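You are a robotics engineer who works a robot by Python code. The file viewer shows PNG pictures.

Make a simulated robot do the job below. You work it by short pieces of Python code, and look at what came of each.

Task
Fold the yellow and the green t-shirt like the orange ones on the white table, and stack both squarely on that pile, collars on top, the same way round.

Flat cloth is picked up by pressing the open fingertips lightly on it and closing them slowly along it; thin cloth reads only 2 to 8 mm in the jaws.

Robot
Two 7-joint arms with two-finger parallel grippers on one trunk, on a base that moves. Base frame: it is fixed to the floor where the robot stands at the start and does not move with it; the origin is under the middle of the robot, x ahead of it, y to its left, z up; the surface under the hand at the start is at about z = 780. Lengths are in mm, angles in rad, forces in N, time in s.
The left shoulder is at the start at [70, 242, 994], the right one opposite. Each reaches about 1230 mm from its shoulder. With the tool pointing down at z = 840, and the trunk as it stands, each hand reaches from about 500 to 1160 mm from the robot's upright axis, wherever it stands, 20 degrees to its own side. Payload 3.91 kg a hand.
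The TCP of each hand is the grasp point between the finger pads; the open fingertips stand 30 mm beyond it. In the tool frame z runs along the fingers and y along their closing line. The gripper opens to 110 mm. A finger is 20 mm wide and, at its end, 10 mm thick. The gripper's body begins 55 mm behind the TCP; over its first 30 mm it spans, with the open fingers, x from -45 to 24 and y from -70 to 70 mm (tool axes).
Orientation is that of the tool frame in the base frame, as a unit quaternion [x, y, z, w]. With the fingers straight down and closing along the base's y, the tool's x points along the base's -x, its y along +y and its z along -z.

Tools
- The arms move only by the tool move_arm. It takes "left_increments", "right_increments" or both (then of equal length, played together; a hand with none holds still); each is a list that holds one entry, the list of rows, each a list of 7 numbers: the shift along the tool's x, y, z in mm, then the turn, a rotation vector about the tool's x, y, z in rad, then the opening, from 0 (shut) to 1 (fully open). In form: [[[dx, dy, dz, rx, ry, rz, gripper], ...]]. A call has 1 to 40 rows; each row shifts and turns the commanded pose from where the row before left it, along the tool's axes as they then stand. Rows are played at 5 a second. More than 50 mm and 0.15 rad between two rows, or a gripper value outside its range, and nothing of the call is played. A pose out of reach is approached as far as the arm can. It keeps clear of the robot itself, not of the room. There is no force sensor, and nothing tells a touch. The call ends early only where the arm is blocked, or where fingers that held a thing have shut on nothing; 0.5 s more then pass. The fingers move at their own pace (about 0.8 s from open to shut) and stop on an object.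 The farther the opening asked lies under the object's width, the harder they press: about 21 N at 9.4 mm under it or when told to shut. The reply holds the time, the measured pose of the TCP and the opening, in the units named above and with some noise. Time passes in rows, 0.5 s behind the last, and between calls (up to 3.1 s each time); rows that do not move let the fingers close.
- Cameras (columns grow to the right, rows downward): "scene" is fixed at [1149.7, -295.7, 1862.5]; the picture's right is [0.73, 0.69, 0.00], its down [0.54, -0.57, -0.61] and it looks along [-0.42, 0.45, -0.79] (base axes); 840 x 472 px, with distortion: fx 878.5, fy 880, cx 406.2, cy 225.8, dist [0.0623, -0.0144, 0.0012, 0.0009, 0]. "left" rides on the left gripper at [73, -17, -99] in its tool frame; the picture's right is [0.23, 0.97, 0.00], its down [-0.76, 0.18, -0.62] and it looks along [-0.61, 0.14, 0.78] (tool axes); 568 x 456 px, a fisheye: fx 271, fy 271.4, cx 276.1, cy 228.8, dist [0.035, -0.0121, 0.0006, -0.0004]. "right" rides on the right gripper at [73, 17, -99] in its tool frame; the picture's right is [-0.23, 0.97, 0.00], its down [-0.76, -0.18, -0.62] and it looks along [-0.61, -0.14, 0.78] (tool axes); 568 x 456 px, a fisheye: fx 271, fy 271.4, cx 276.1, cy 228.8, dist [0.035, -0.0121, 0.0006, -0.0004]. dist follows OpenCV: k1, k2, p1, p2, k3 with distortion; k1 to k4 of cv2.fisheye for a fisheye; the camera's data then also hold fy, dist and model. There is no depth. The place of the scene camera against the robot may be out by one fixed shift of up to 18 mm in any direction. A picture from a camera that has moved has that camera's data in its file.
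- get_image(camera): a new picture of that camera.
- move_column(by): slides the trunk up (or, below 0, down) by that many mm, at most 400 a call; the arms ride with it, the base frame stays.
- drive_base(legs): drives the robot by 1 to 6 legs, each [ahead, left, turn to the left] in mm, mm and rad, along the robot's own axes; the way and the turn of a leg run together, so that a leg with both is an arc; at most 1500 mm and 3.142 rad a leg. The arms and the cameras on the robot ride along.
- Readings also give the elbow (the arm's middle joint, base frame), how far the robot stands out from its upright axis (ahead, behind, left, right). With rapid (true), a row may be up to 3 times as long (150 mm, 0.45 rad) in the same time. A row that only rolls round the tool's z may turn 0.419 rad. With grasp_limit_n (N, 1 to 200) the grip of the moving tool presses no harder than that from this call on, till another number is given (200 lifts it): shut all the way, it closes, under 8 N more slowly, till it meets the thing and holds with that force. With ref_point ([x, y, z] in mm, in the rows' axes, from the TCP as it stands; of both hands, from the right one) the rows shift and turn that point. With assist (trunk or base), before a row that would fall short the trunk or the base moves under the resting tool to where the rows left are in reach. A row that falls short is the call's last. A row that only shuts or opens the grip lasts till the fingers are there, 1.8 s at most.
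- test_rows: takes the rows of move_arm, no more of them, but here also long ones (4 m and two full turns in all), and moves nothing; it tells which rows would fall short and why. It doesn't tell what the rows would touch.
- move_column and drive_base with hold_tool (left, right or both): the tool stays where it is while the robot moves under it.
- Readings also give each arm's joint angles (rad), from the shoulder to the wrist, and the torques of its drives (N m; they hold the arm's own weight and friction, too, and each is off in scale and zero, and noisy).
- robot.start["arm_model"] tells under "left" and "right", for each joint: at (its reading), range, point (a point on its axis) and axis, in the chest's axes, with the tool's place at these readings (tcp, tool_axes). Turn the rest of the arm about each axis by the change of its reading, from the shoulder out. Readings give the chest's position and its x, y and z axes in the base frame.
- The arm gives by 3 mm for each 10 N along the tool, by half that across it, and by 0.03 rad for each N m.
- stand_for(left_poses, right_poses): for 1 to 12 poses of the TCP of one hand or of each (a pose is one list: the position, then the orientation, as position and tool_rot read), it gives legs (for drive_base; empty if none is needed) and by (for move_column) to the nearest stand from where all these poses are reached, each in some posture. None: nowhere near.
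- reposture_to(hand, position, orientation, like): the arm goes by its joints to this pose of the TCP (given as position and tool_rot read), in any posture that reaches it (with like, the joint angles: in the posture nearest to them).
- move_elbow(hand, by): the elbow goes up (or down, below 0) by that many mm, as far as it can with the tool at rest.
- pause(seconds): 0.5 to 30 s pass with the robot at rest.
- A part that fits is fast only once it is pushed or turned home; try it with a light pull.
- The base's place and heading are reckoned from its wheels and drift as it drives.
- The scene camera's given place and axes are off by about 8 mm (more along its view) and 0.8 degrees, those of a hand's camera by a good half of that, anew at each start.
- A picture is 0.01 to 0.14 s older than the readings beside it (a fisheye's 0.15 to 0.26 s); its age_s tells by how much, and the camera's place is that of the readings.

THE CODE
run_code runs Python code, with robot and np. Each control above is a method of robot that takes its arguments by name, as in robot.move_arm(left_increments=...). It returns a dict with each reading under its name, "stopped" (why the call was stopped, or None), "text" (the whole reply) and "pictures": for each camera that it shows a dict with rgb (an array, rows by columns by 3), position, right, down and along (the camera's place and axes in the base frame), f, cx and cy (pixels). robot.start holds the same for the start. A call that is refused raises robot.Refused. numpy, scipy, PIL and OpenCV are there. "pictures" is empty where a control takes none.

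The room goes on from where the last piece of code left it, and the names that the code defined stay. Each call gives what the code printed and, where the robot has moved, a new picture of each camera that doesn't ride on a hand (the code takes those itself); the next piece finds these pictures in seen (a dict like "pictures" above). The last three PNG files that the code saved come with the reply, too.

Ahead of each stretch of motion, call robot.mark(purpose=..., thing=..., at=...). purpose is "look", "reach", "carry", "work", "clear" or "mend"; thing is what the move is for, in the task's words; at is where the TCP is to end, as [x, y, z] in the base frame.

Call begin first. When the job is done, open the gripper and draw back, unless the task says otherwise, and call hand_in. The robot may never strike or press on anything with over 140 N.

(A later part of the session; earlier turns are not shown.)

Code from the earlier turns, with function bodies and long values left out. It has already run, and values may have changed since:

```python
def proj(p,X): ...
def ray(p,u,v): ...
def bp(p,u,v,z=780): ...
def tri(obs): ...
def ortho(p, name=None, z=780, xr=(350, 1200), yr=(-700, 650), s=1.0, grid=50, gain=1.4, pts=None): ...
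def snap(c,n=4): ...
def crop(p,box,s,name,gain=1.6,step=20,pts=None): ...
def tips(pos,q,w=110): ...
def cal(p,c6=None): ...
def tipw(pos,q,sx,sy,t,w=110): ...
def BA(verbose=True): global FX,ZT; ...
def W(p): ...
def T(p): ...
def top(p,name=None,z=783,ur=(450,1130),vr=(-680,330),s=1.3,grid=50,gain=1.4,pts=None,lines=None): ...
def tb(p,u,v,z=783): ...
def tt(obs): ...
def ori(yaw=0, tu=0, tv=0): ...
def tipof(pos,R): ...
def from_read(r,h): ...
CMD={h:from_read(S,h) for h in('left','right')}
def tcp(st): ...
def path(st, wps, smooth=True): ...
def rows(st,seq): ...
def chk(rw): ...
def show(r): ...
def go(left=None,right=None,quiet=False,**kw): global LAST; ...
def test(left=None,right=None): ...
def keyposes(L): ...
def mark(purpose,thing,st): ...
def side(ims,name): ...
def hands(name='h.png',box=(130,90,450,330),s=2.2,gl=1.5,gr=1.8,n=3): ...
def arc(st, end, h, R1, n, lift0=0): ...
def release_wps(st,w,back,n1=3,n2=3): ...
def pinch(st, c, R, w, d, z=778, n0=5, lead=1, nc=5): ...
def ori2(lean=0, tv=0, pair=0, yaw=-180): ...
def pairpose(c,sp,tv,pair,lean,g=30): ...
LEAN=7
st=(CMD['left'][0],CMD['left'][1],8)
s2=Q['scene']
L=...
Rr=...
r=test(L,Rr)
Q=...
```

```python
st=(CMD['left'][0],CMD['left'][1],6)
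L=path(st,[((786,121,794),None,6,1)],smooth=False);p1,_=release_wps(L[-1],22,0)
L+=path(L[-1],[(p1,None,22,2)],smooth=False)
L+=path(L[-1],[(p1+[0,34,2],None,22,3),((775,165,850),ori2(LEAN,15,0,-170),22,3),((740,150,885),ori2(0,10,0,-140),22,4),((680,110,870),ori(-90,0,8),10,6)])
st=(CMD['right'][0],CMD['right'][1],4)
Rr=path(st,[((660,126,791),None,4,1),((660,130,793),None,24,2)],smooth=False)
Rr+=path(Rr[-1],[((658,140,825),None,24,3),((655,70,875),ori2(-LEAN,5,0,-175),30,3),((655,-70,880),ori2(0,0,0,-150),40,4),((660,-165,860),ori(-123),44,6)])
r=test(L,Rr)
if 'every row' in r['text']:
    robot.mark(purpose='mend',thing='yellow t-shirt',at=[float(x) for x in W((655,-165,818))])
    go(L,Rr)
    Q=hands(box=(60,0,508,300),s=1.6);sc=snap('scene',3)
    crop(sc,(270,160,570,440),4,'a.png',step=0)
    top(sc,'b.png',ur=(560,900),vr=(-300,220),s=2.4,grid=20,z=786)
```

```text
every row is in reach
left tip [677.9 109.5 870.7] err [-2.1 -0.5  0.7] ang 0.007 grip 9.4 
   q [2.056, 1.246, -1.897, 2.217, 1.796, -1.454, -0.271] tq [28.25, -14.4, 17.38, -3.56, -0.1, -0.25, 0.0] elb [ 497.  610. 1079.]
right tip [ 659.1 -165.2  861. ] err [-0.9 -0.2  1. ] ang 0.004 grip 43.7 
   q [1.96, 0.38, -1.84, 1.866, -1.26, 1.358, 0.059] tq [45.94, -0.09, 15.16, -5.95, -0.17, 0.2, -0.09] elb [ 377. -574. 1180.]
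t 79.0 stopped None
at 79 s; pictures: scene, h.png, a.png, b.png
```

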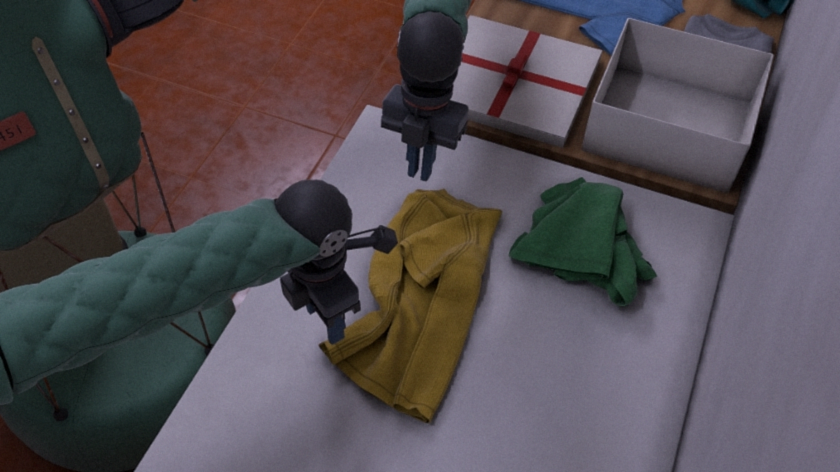

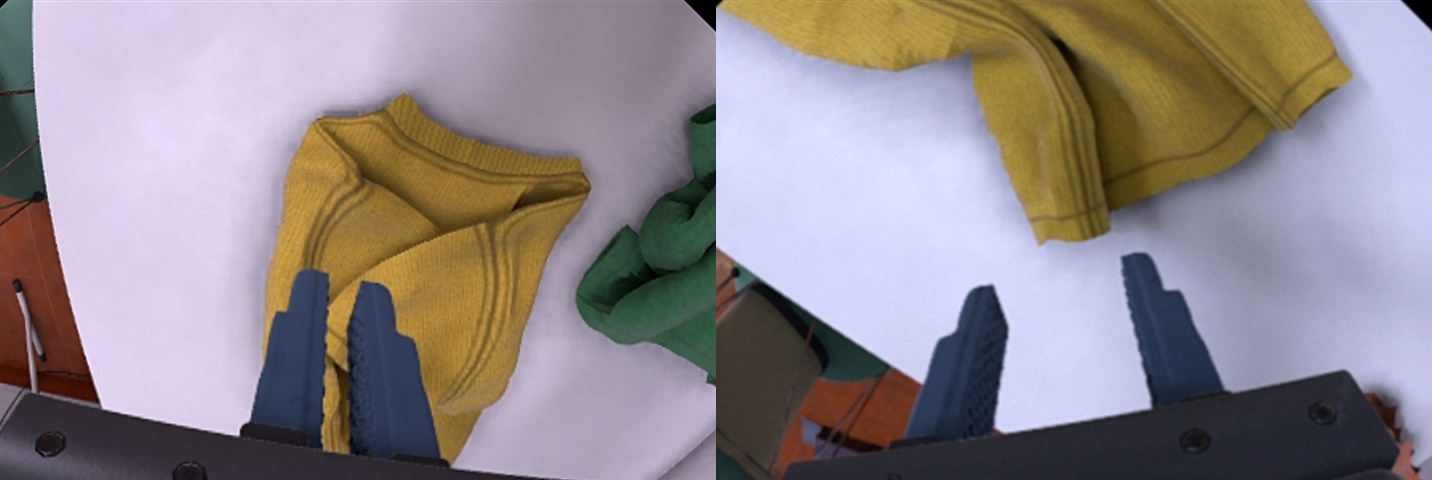

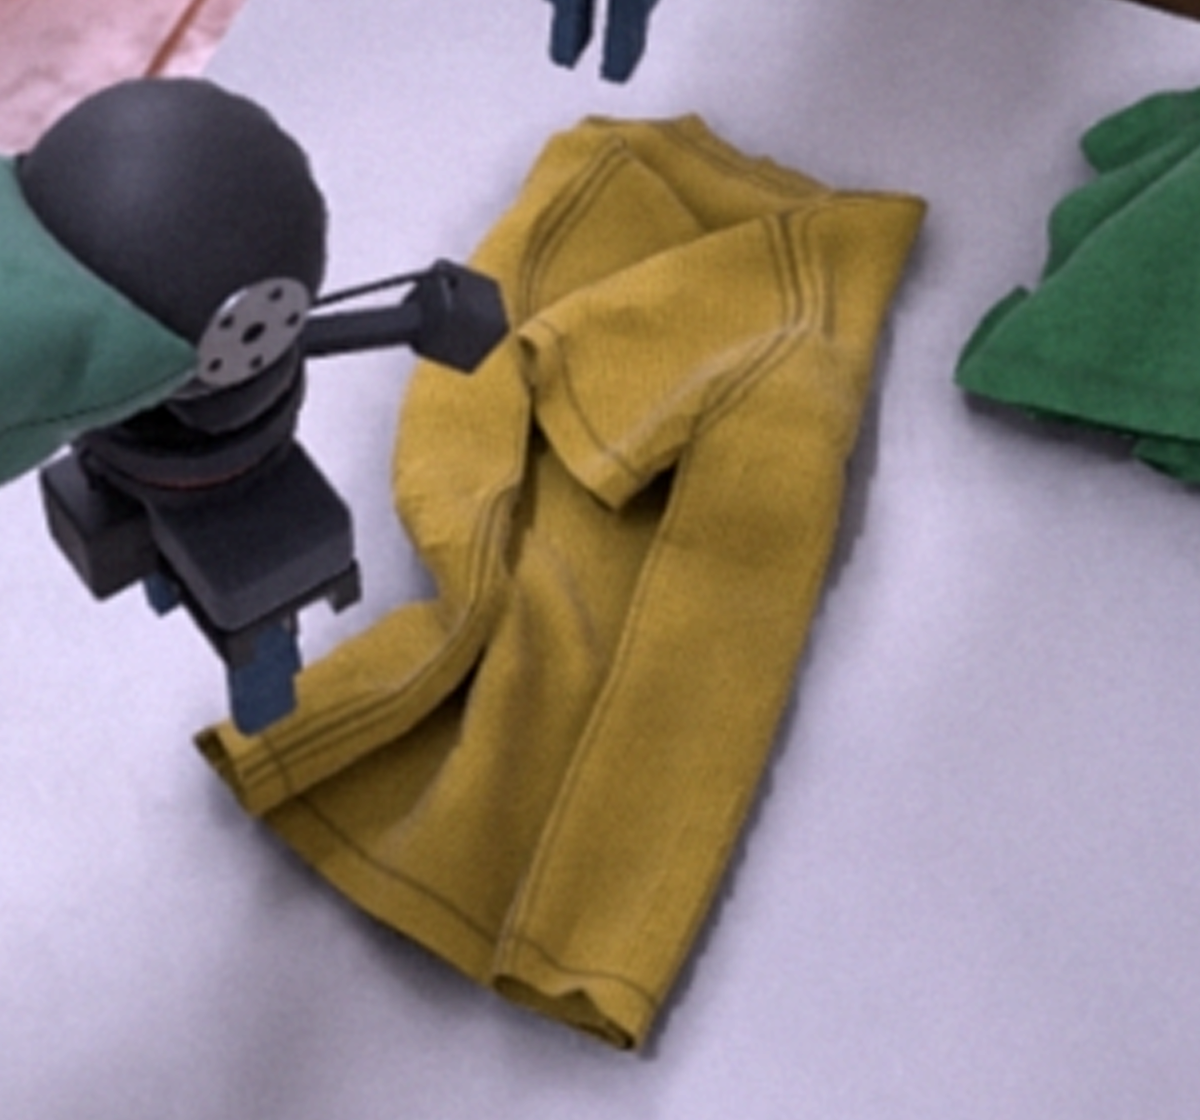

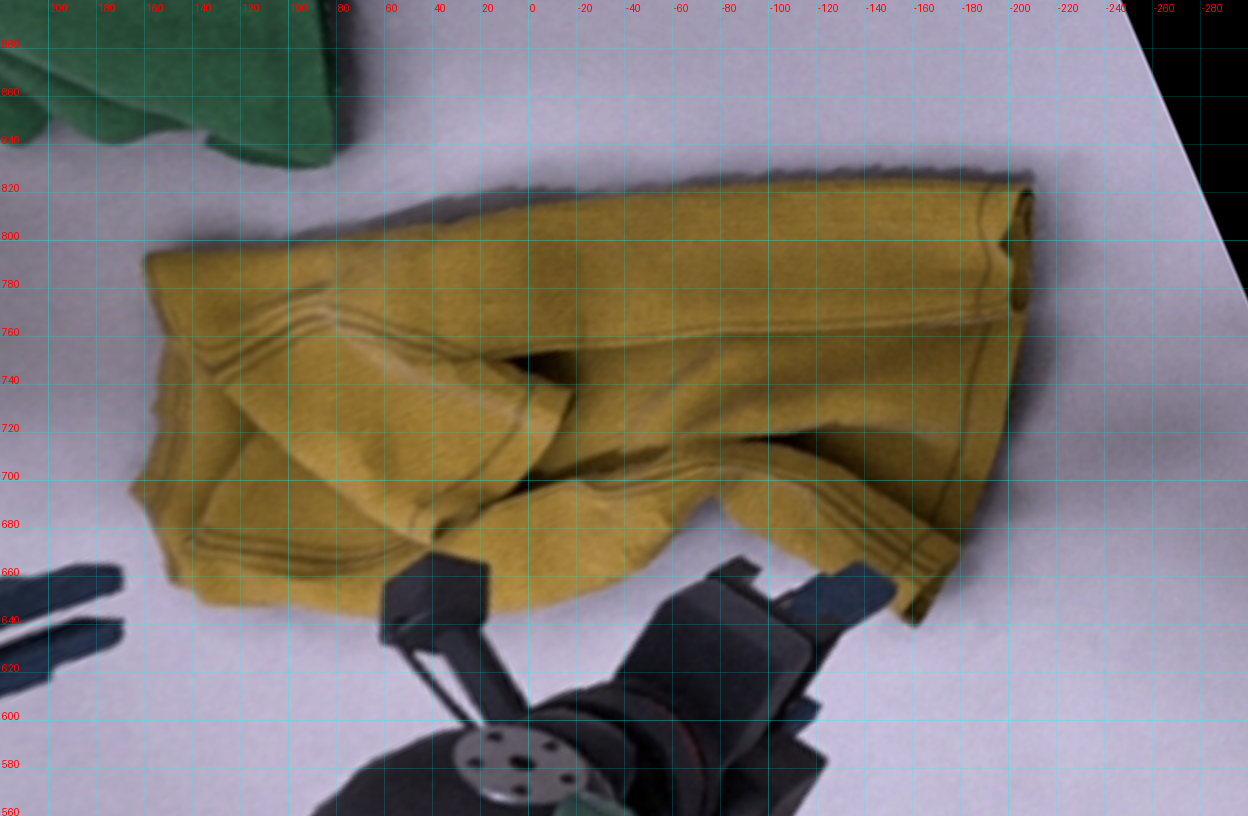

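```python
side([top(Q['right'],None,ur=(600,850),vr=(-240,-40),s=3.4,grid=20,z=795,gain=1.7),top(sc,None,ur=(600,850),vr=(-240,-40),s=3.4,grid=20,z=795,gain=1.7)],'a.png')
side([top(Q['left'],None,ur=(600,850),vr=(-20,190),s=3.4,grid=20,z=795,gain=1.7),top(sc,None,ur=(600,850),vr=(-20,190),s=3.4,grid=20,z=795,gain=1.7)],'b.png')
crop(Q['right'],(200,0,470,180),5,'c.png',step=0,gain=1.9)
```

```text
at 79 s; pictures: a.png, b.png, c.png
```

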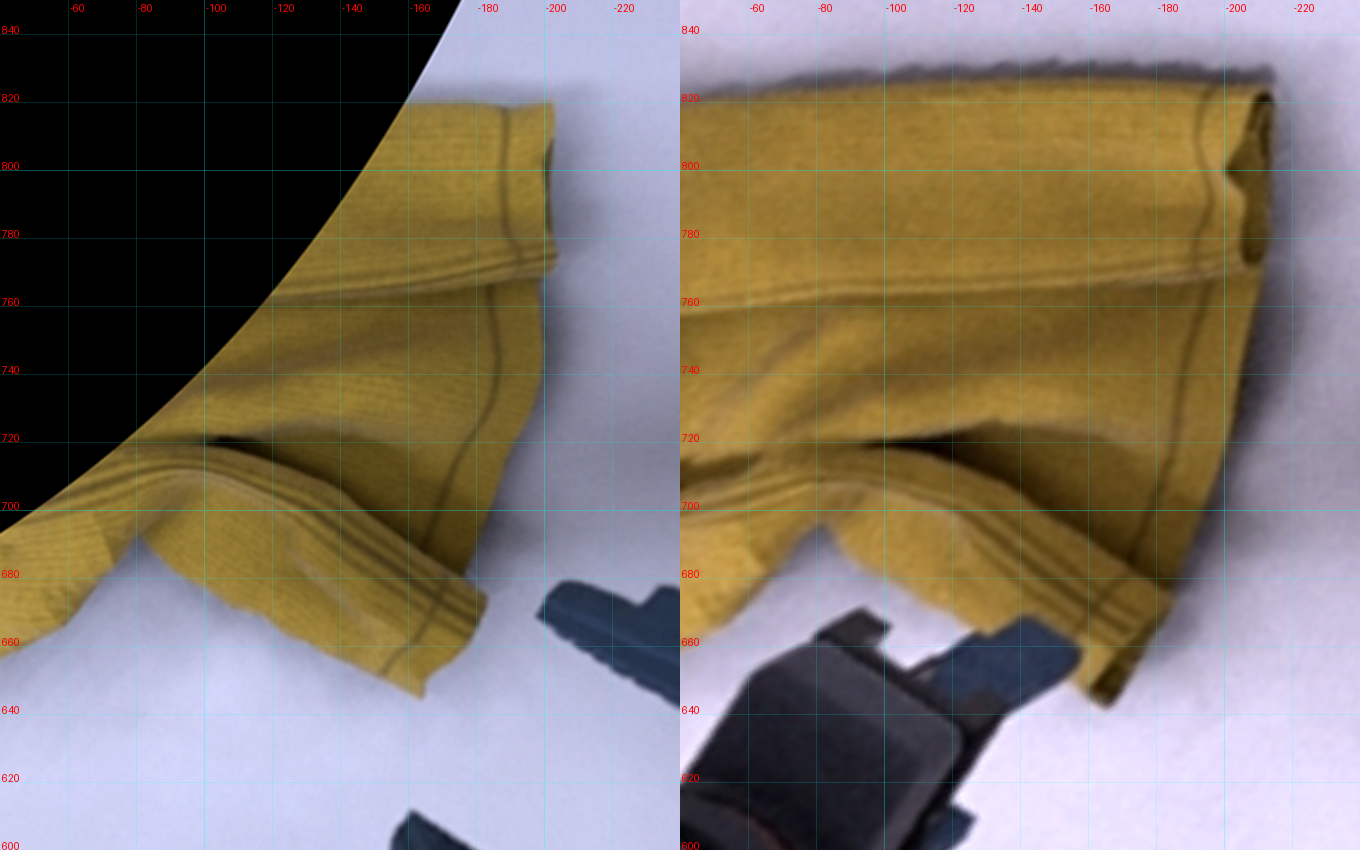

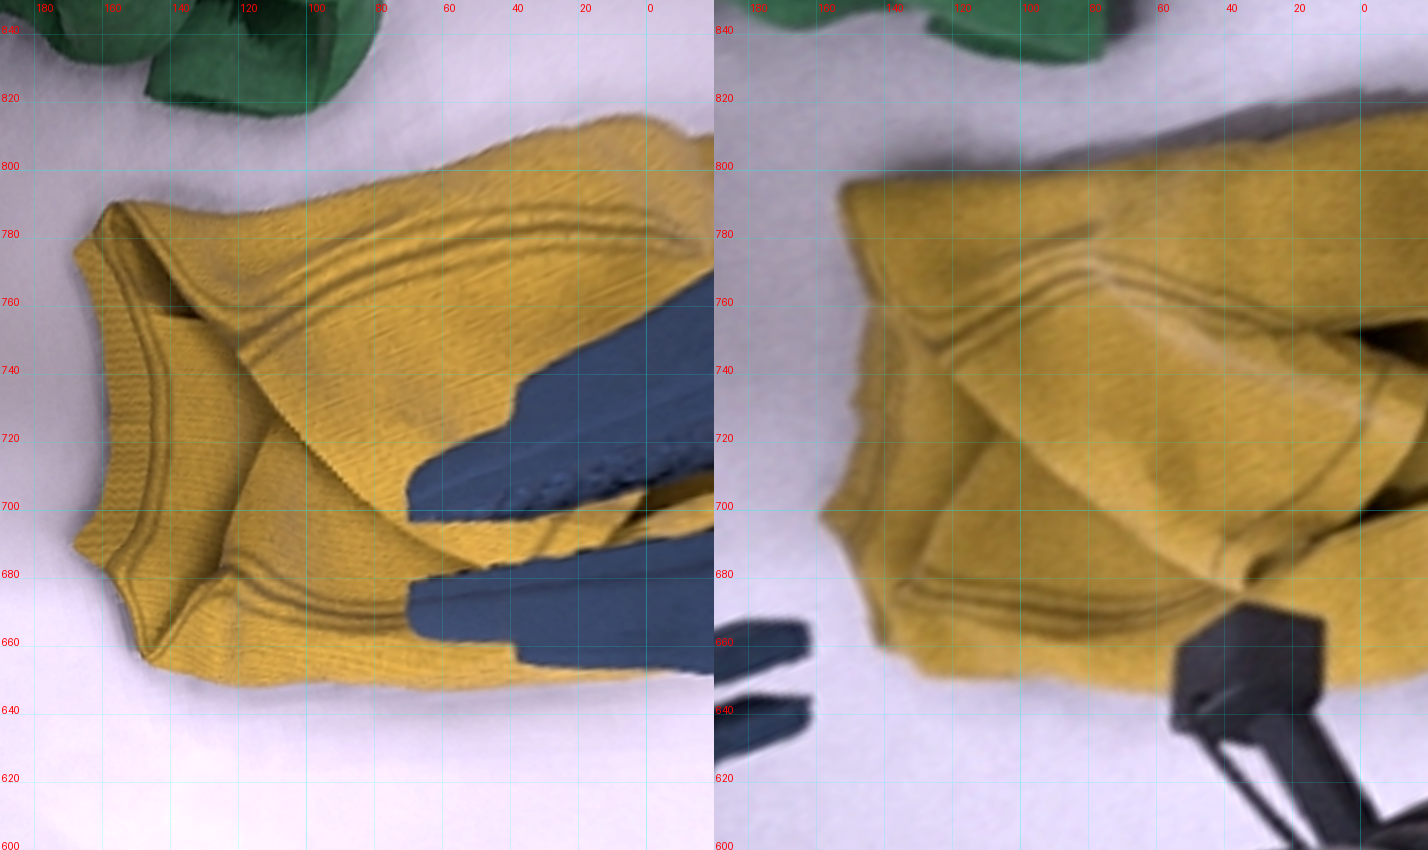

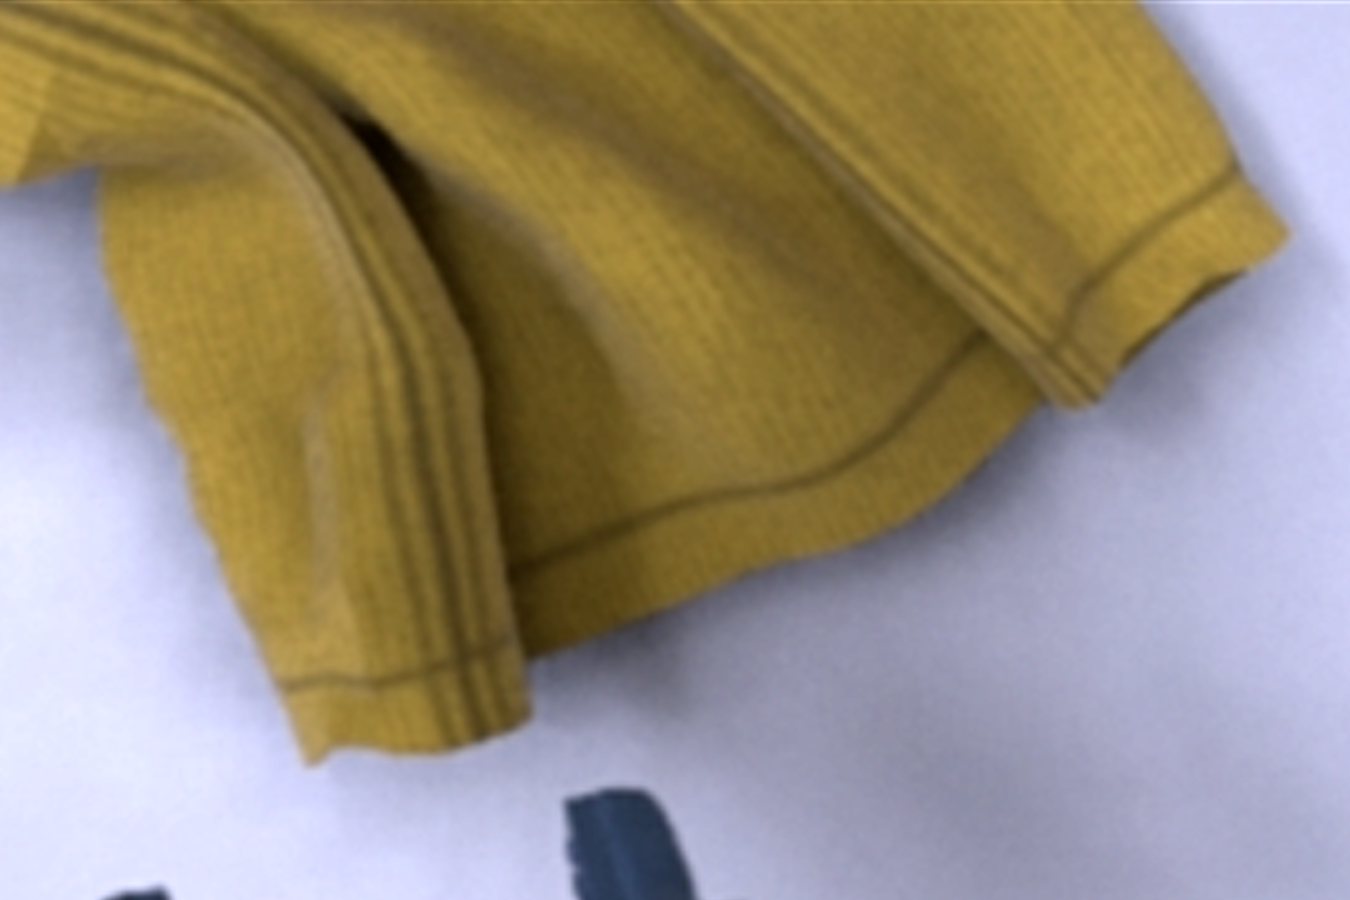

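```python
d=np.array([0.84,-0.55]);c=np.array([667.7,-161])+6*d+[1,0]
Rr=pinch(CMD['right'],c,ori(-123),40,-d,z=786,n0=3)
L=path(CMD['left'],[((668,120,815),ori(-90,0,5),4,5),((668,120,790),None,4,3),((668,120,781),None,4,3)])
r=test(L,Rr)
if 'every row' in r['text']:
    go(L,Rr)
    Q={c:snap(c,3) for c in['left','right','scene']}
    crop(Q['right'],(120,30,440,280),4,'a.png',step=0,gain=1.9)
    crop(Q['scene'],(270,160,570,440),3.5,'b.png',step=0)
```

```text
Traceback (most recent call last):
  File "code36", line 5, in <module>
    r=test(L,Rr)
  File "code8", line 59, in test
    r=robot.test_rows(**a);print(r['text']);return r
Refused: give rows for one hand, or as many for the one as for the other
at 79 s; pictures: none, as the robot has not moved
```

```python
def test(left=None,right=None):
    sq={h:list(s) for h,s in(('left',left),('right',right)) if s}
    n=max(len(s) for s in sq.values())
    for h in sq: sq[h]+=[sq[h][-1]]*(n-len(sq[h]))
    k=-(-n//40)
    for h in sq: sq[h]=sq[h][::-1][::k][::-1]
    r=robot.test_rows(**{h+'_increments':[rows(CMD[h],s)] for h,s in sq.items()});print(r['text']);return r
def ok(L=None,Rr=None): return 'every row' in test(L,Rr)['text']
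if ok(L,Rr):
    go(L,Rr)
    Q={c:snap(c,3) for c in['left','right','scene']}
    crop(Q['right'],(120,30,440,280),4,'a.png',step=0,gain=1.9)
    crop(Q['scene'],(270,160,570,440),3.5,'b.png',step=0)
```

```text
every row is in reach
left tip [666.2 119.8 784.5] err [-1.8 -0.2  3.5] ang 0.001 grip 4.2 
   q [1.96, 1.26, -1.972, 2.258, 1.656, -1.386, -0.25] tq [24.14, -11.99, 14.62, -1.37, -0.23, -0.33, 0.0] elb [ 500.  612. 1056.]
right tip [ 657.7 -154.9  787.8] err [-0.9 -0.5  1.8] ang 0.0 grip 4.2 
   q [1.888, 0.353, -1.894, 1.881, -1.349, 1.283, 0.103] tq [45.54, 0.75, 14.57, -4.06, -0.31, 0.33, -0.2] elb [ 396. -567. 1145.]
t 82.2 stopped None
at 82 s; pictures: scene, a.png, b.png
```

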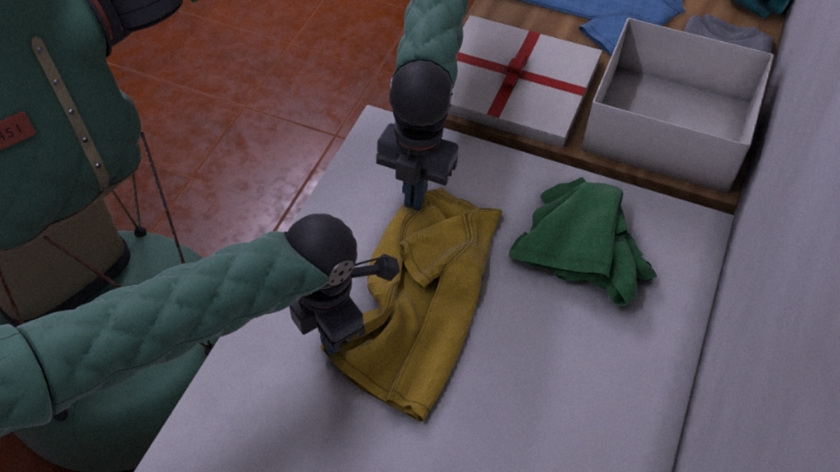

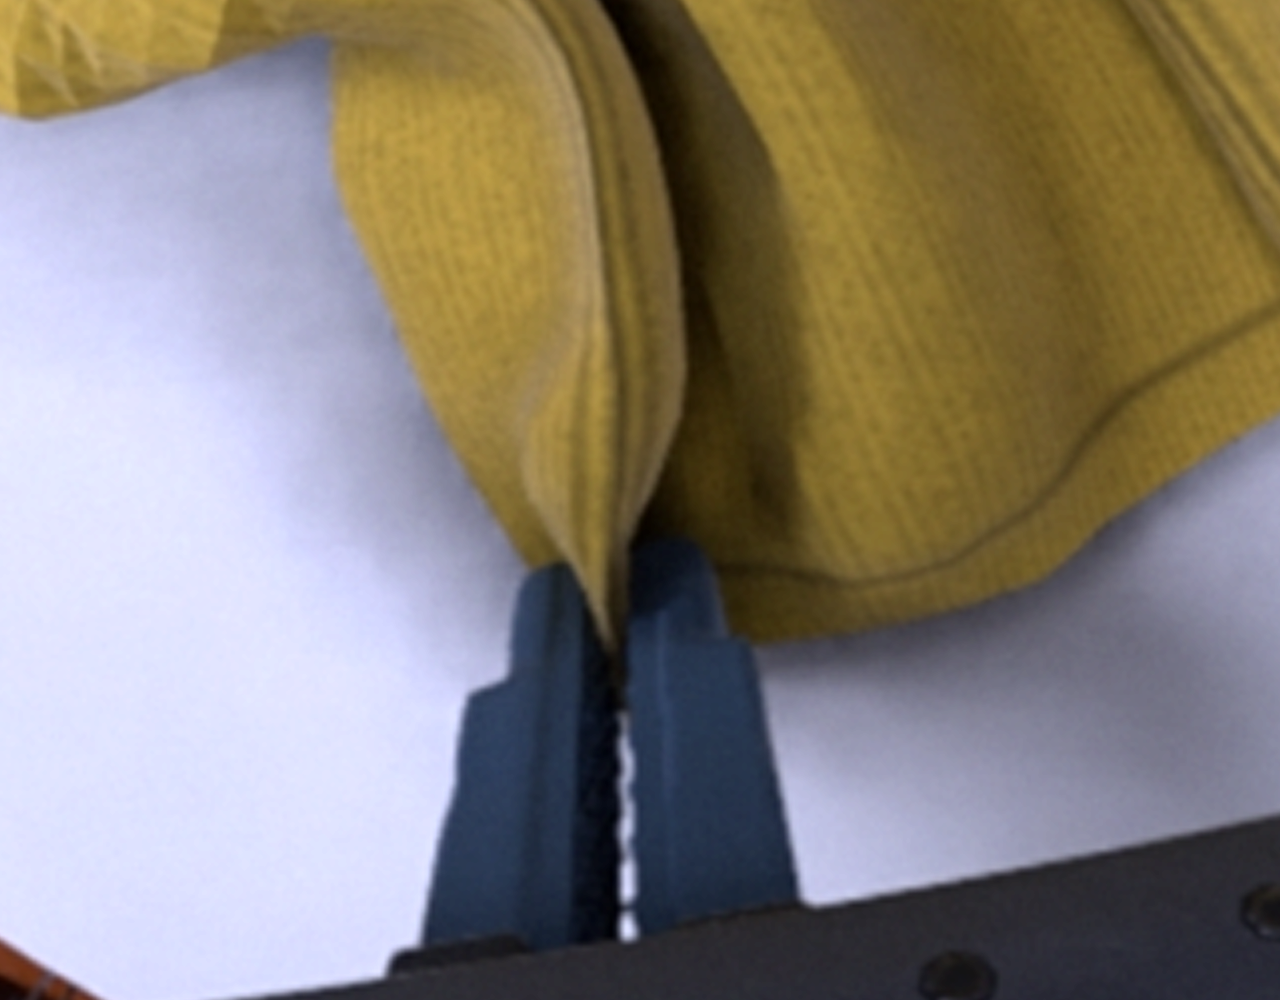

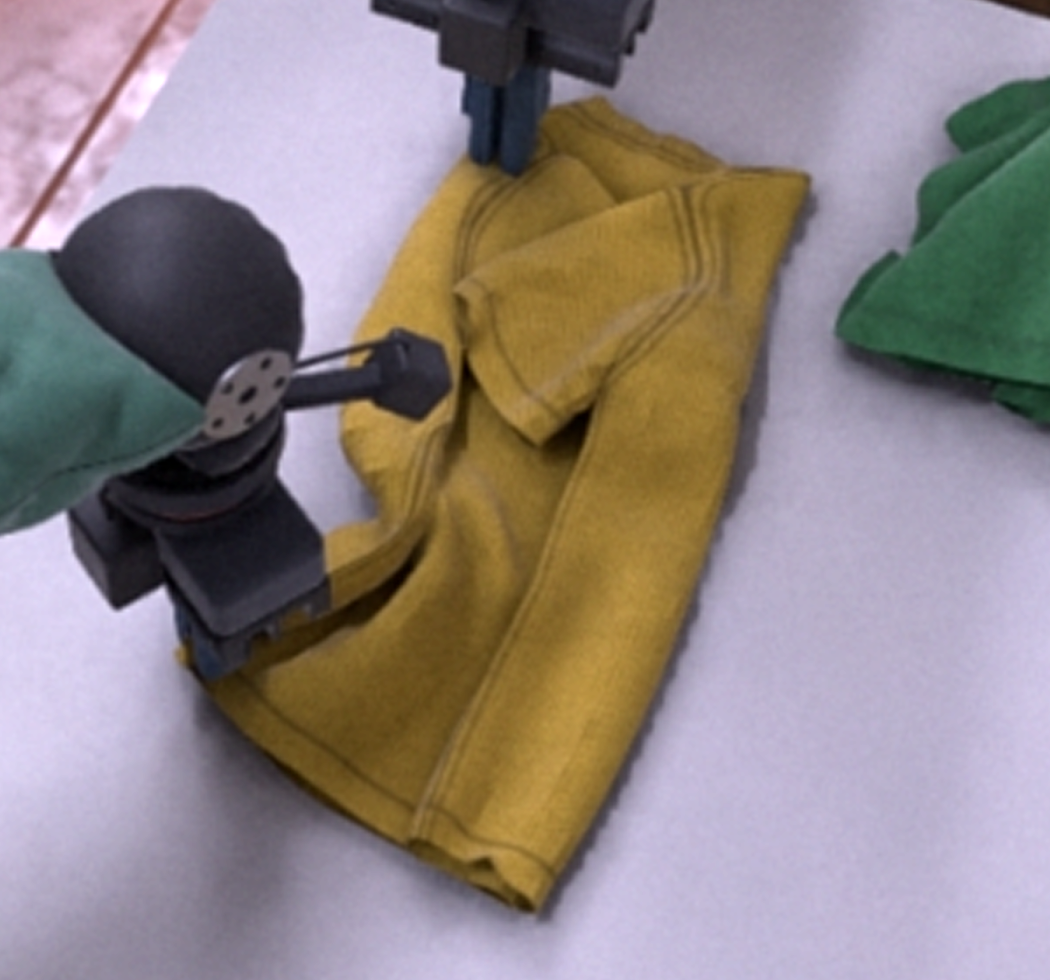

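```python
Rr=path(CMD['right'],[((642,-195,800),ori(-105),0,4),((640,-219,803),ori(-90,10),0,3),((660,-220,807),ori(-90,25),0,3),((678,-220,798),ori(-90,42),0,3)])
if ok(None,Rr):
    go(None,Rr)
    Q={c:snap(c,3) for c in['left','right','scene']}
    crop(Q['right'],(60,0,508,300),2.6,'a.png',step=0,gain=1.9)
    top(Q['scene'],'b.png',ur=(560,900),vr=(-300,220),s=2.4,grid=20,z=786)
```

```text
every row is in reach
left tip [666.2 119.6 784.6] err [-1.8 -0.4  3.6] ang 0.003 grip 4.2 
   q [1.962, 1.26, -1.97, 2.26, 1.658, -1.388, -0.248] tq [24.21, -12.19, 14.18, -1.69, -0.27, -0.51, 0.04] elb [ 500.  612. 1055.]
right tip [ 676.5 -219.7  799.7] err [-1.5  0.3  1.7] ang 0.005 grip 4.2 
   q [1.77, 0.257, -1.909, 1.431, -0.833, 1.855, -0.801] tq [52.61, 3.25, 14.72, -4.86, -0.28, 0.97, -0.15] elb [ 439. -529. 1086.]
t 85.3 stopped None
at 86 s; pictures: scene, a.png, b.png
```

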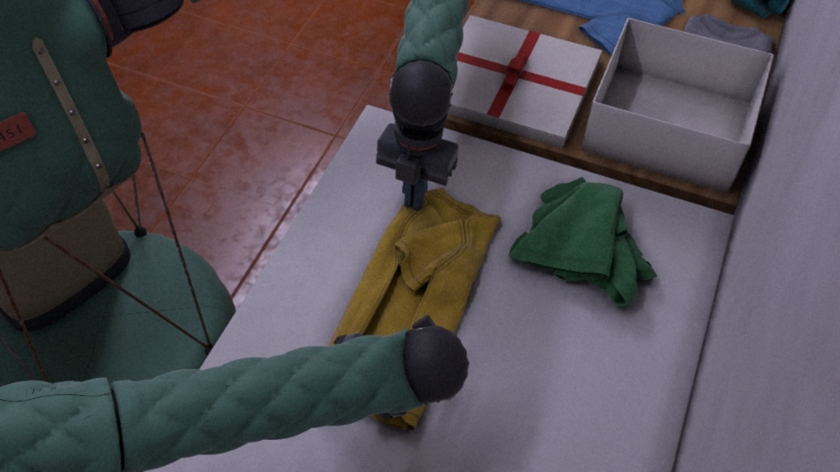

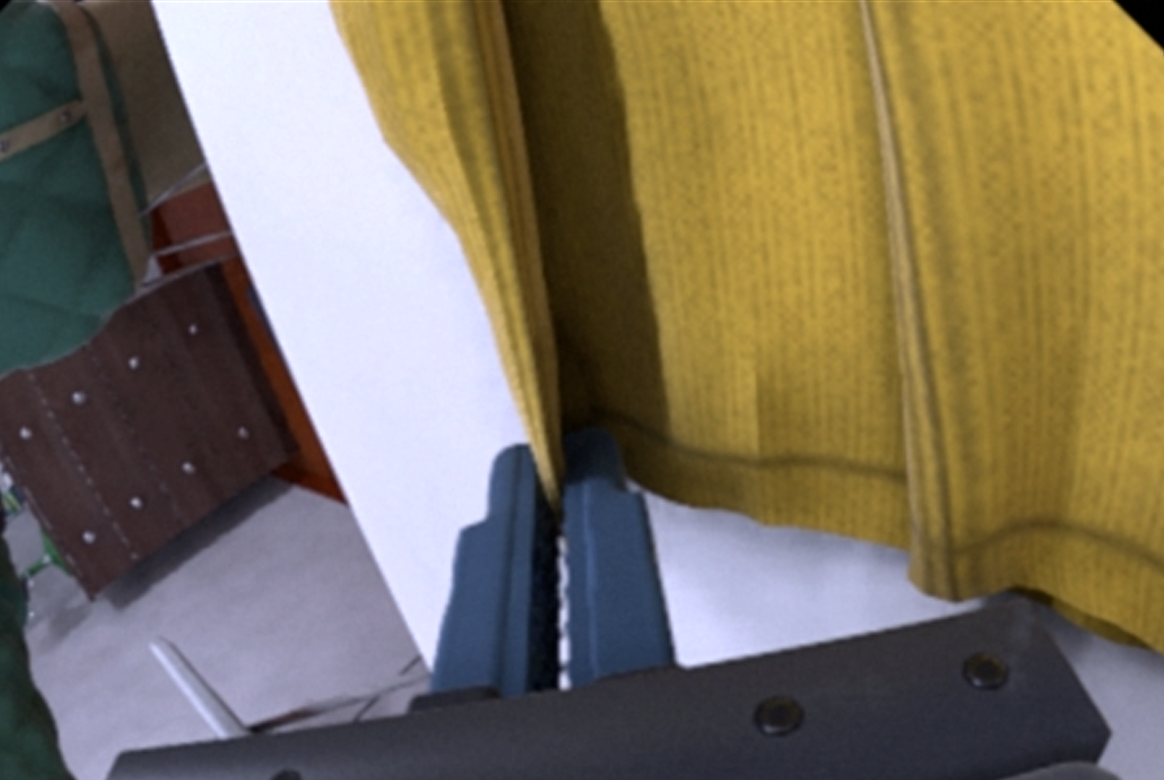

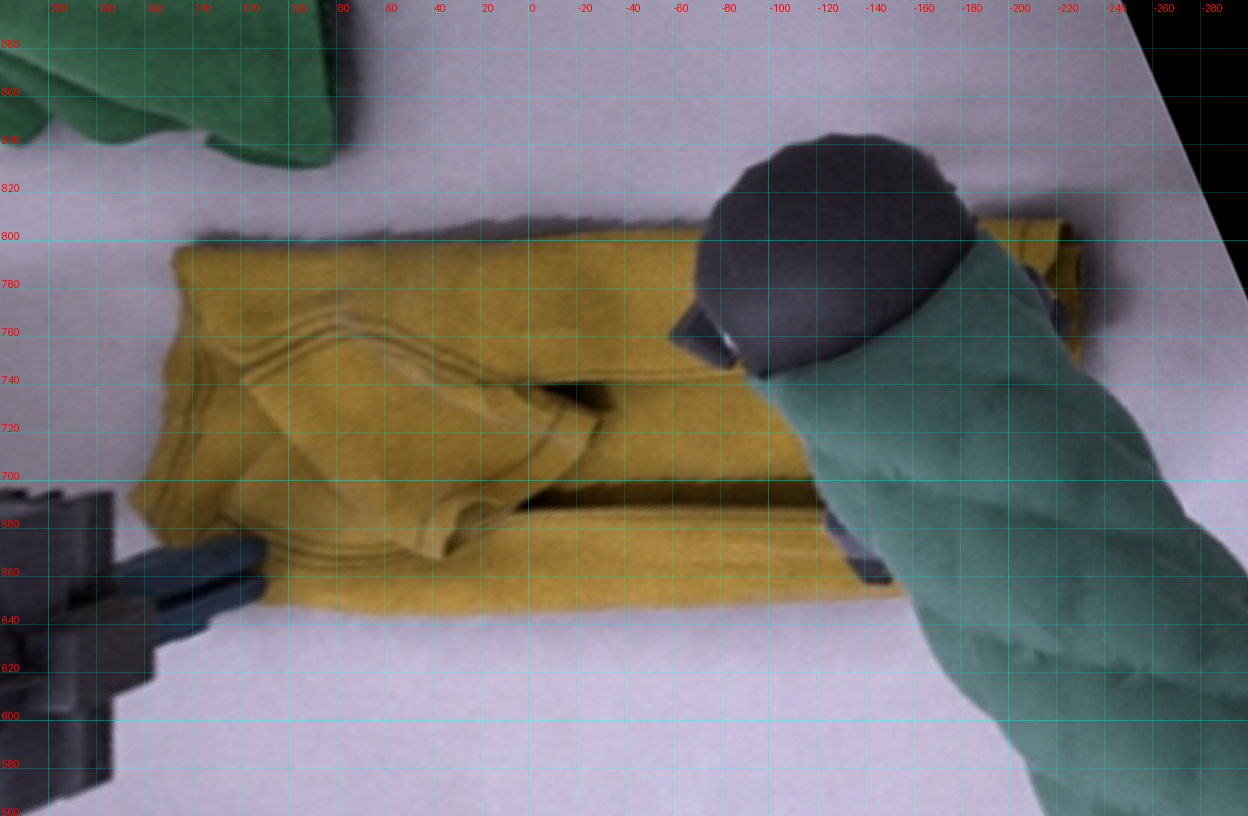

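```python
p1,_=release_wps(CMD['right'],22,0)
st=(CMD['right'][0],CMD['right'][1],4)
Rr=path(st,[(p1,None,22,2)],smooth=False);Rr+=path(Rr[-1],[(p1+[34,0,0],None,22,3),((715,-215,850),ori(-100,20),30,4),((670,-150,895),ori(-125,0,-10),50,5)])
L=path(CMD['left'],[(None,None,4,3),((672,120,830),None,12,3),((760,115,868),ori(-90),44,6)])
if ok(L,Rr):
    go(L,Rr)
    Q={c:snap(c,3) for c in['left','right','scene']}
    crop(Q['left'],(100,30,460,330),3.4,'a.png',step=20,gain=1.7)
    top(Q['scene'],'b.png',ur=(560,900),vr=(-300,220),s=2.4,grid=20,z=786)
    side([top(Q['left'],None,ur=(620,850),vr=(-20,190),s=3.2,grid=20,z=795,gain=1.7),top(Q['right'],None,ur=(620,850),vr=(-260,-50),s=3.2,grid=20,z=790,gain=1.7)],'c.png')
```

```text
every row is in reach
left tip [756.8 114.5 870.4] err [-3.2 -0.5  2.4] ang 0.003 grip 43.9 
   q [2.047, 1.134, -1.934, 2.028, 1.77, -1.546, -0.363] tq [33.03, -14.34, 19.22, -3.78, -0.17, -0.4, 0.02] elb [ 535.  569. 1101.]
right tip [ 668.3 -149.8  897.1] err [-1.7  0.2  2.1] ang 0.004 grip 50.1 
   q [2.086, 0.382, -1.941, 1.84, -1.04, 1.157, -0.033] tq [43.82, 0.34, 14.08, -6.53, -0.11, 0.18, -0.19] elb [ 350. -567. 1236.]
t 89.3 stopped None
at 89 s; pictures: scene, a.png, b.png, c.png
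```

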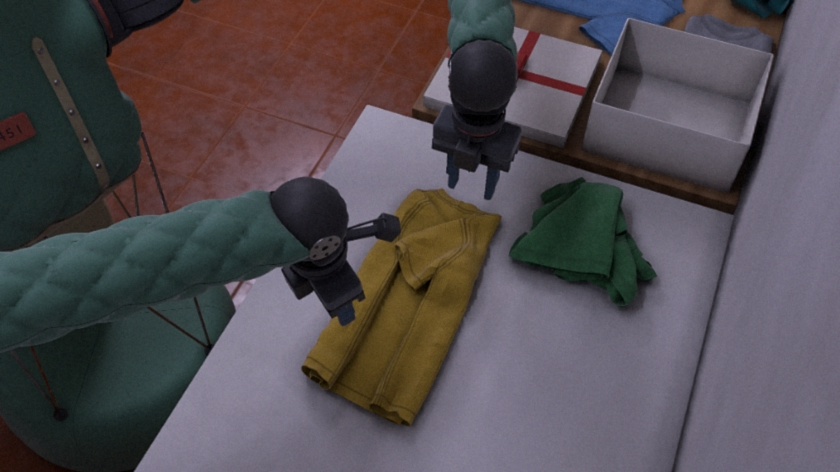

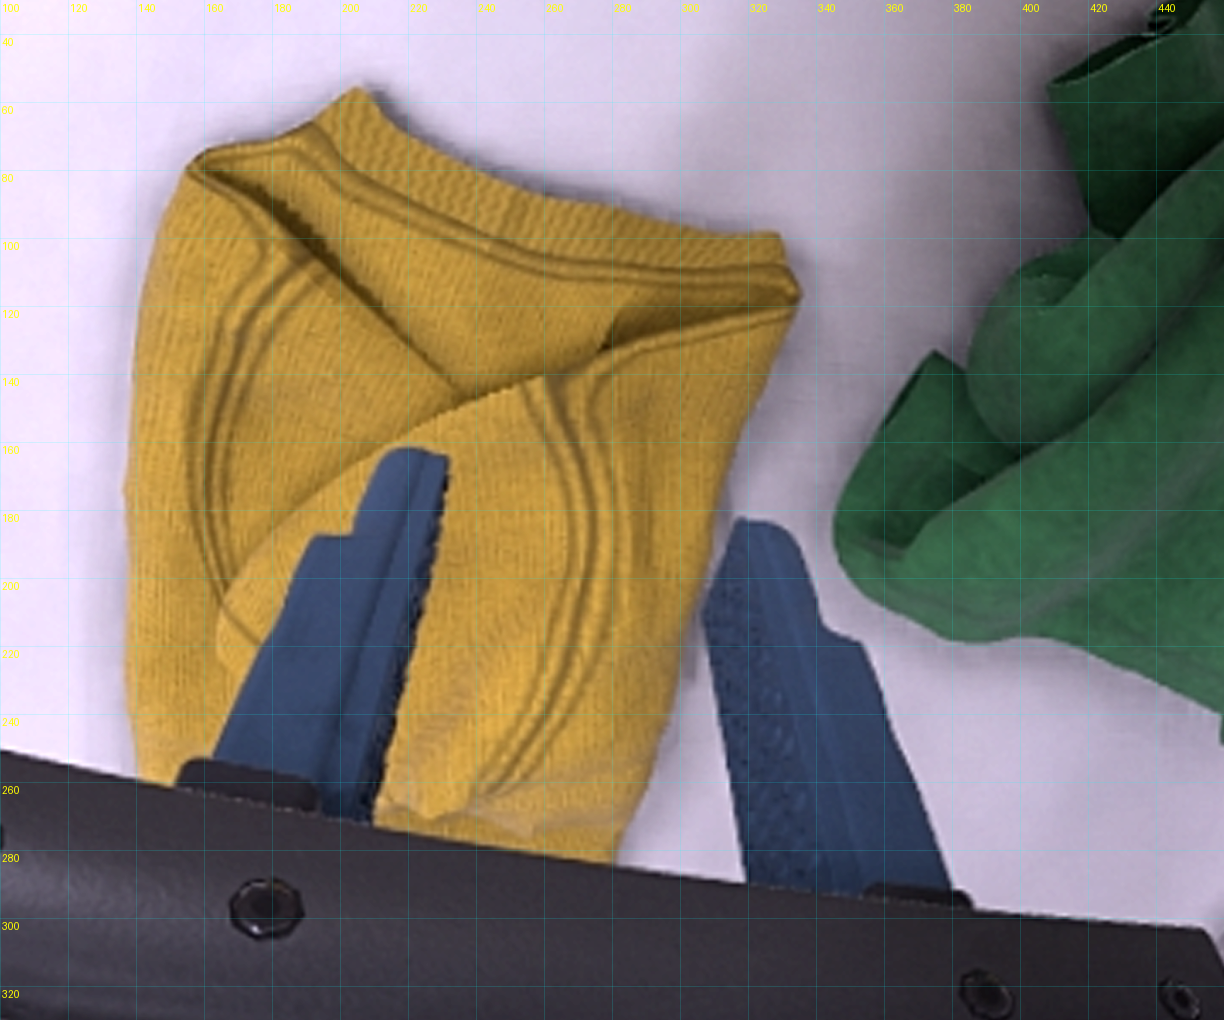

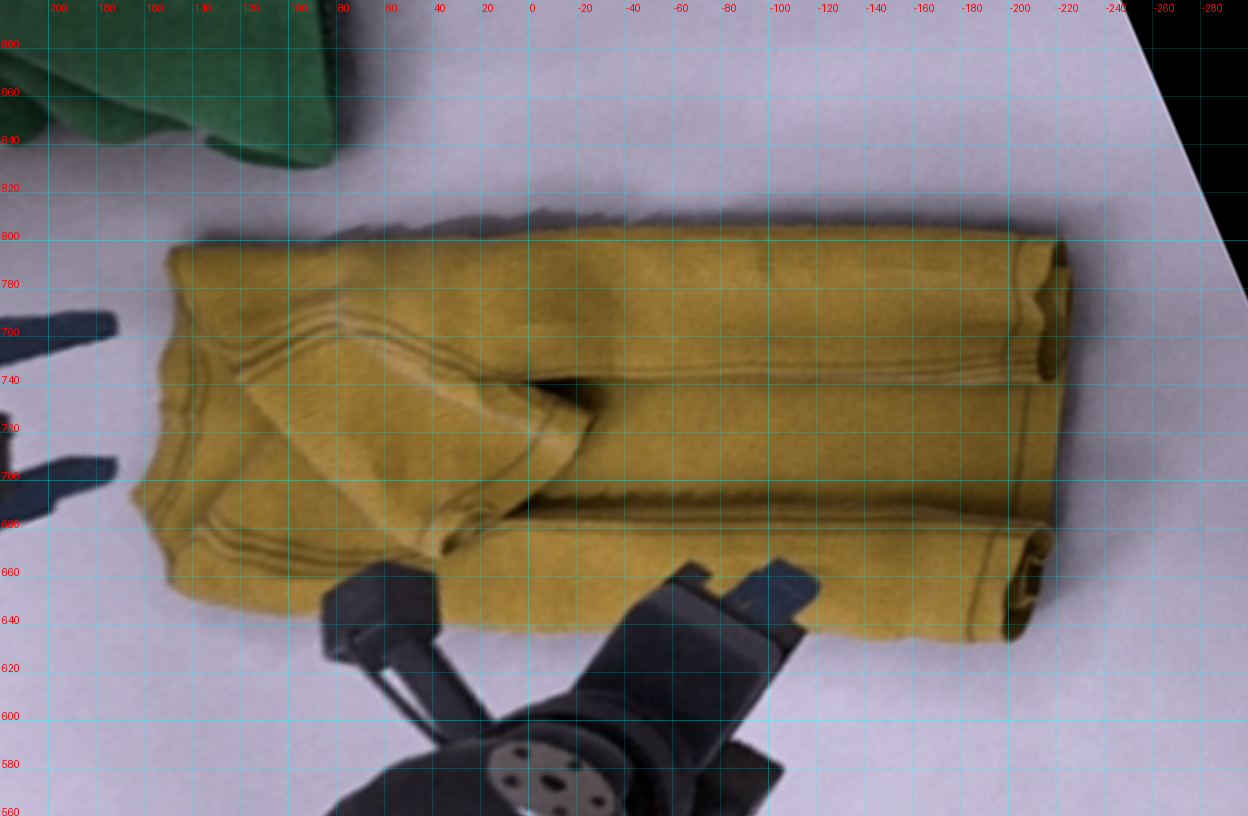

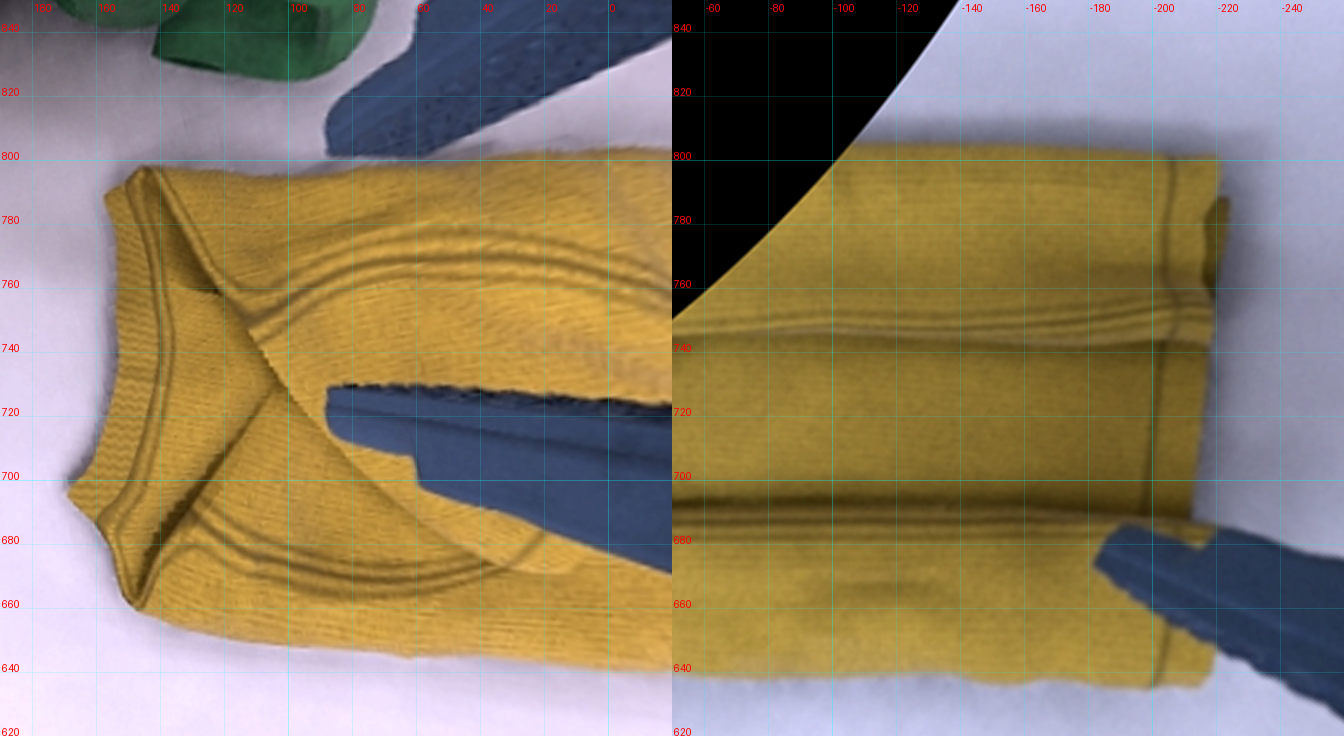

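```python
RLp=ori2(0,0,0,-165)
dd=-RLp.apply([0,1,0])[:2]*-1
print(dd)
L=path(CMD['left'],[((757,112,830),ori2(0,0,0,-150),38,8)])
L+=pinch(L[-1],(757,112),RLp,38,dd,z=788,n0=2)
if ok(L):
    go(L)
    Q={c:snap(c,3) for c in['left','scene']}
    crop(Q['left'],(100,30,460,330),3,'a.png',step=0,gain=1.7)
    crop(Q['scene'],(370,150,530,310),5,'b.png',step=0)
```

```text
[ 0.259 -0.966]
every row is in reach
left tip [759.6  95.6 789.7] err [-1.8  0.1  1.7] ang 0.003 grip 2.6 
   q [1.906, 1.108, -1.929, 2.033, 1.672, -1.454, -1.635] tq [33.76, -10.06, 19.07, -1.6, -0.33, -0.25, 0.09] elb [ 555.  554. 1071.]
right tip [ 669.  -150.1  896.4] err [-1.  -0.1  1.4] ang 0.004 grip 50.1 
   q [2.086, 0.38, -1.941, 1.84, -1.04, 1.157, -0.035] tq [45.09, 0.51, 15.03, -7.64, -0.21, 0.06, -0.08] elb [ 351. -567. 1235.]
t 94.9 stopped None
at 95 s; pictures: scene, a.png, b.png
```

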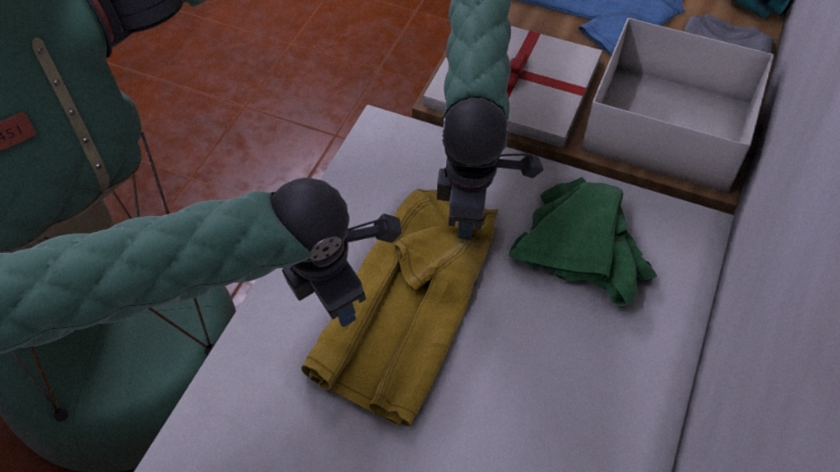

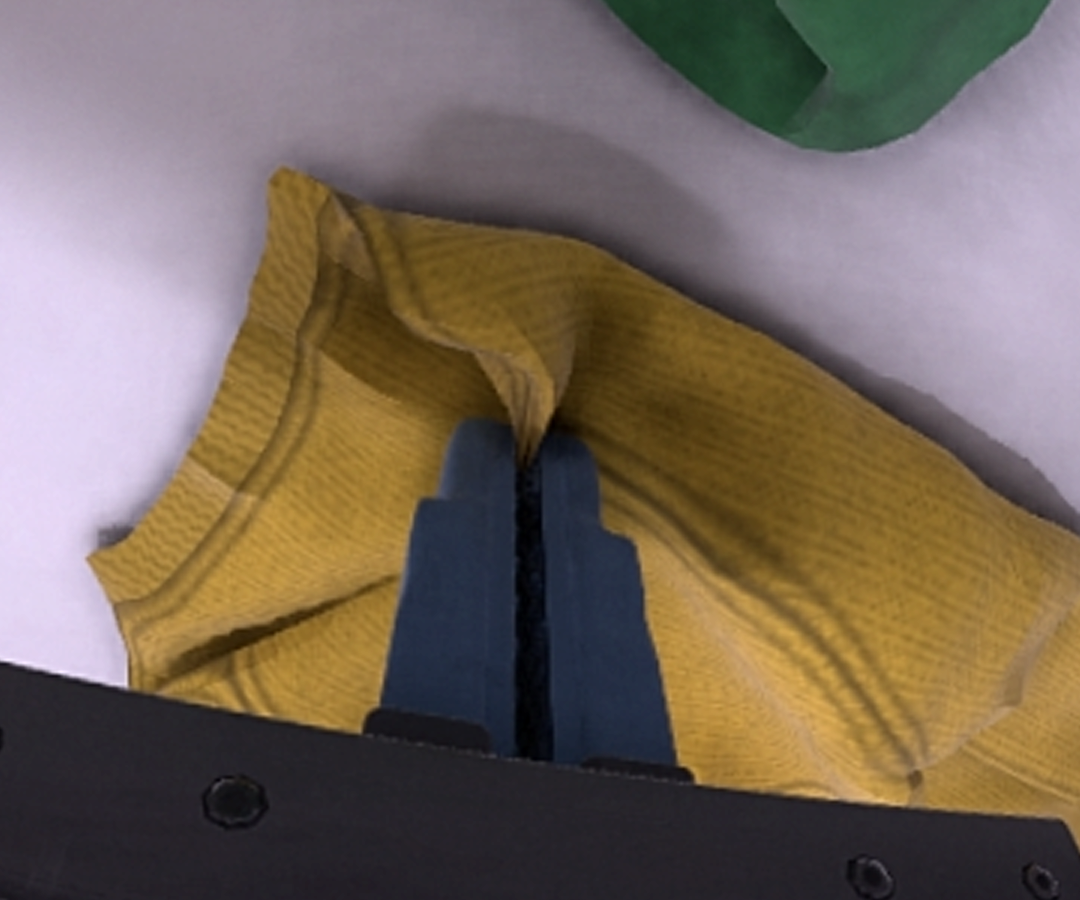

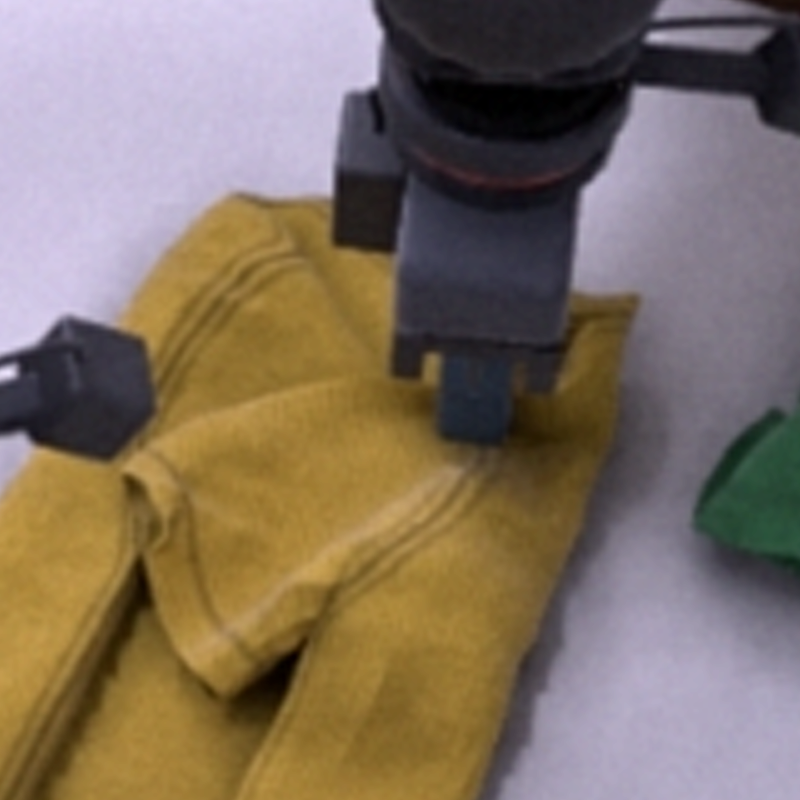

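```python
L=path(CMD['left'],[((778,98,812),ori2(3,0,0,-170),0,3),((810,101,812),ori2(5,0,0,-178),0,3),((812,103,802),None,0,2),((794,103,796),ori2(5,15),0,3)])
p1,_=release_wps(L[-1],20,0)
L+=path((L[-1][0],L[-1][1],4),[(p1+[0,14,0],None,20,2)],smooth=False)
L+=path(L[-1],[(p1+[0,32,8],None,24,2),((800,125,865),ori2(LEAN,4),50,5)])
if ok(L):
    go(L)
    Q={c:snap(c,3) for c in['left','scene']}
    crop(Q['left'],(100,30,460,330),3,'a.png',step=0,gain=1.7)
    top(Q['scene'],'b.png',ur=(560,900),vr=(-300,220),s=2.4,grid=20,z=786)
    top(Q['left'],'c.png',ur=(620,850),vr=(-20,190),s=3.2,grid=20,z=790,gain=1.7)
```

```text
every row is in reach
left tip [797.6 124.7 865.9] err [-2.4 -0.3  0.9] ang 0.007 grip 50.4 
   q [1.936, 1.131, -1.838, 1.876, 1.873, -1.574, -2.066] tq [35.03, -11.2, 19.67, -2.95, -0.21, -0.24, 0.03] elb [ 545.  564. 1078.]
right tip [ 669.  -149.9  896.3] err [-1.   0.1  1.3] ang 0.004 grip 50.1 
   q [2.086, 0.382, -1.943, 1.84, -1.04, 1.157, -0.035] tq [44.69, 0.47, 15.42, -6.81, -0.01, 0.09, -0.08] elb [ 351. -567. 1235.]
t 99.4 stopped None
at 99 s; pictures: scene, a.png, b.png, c.png
```

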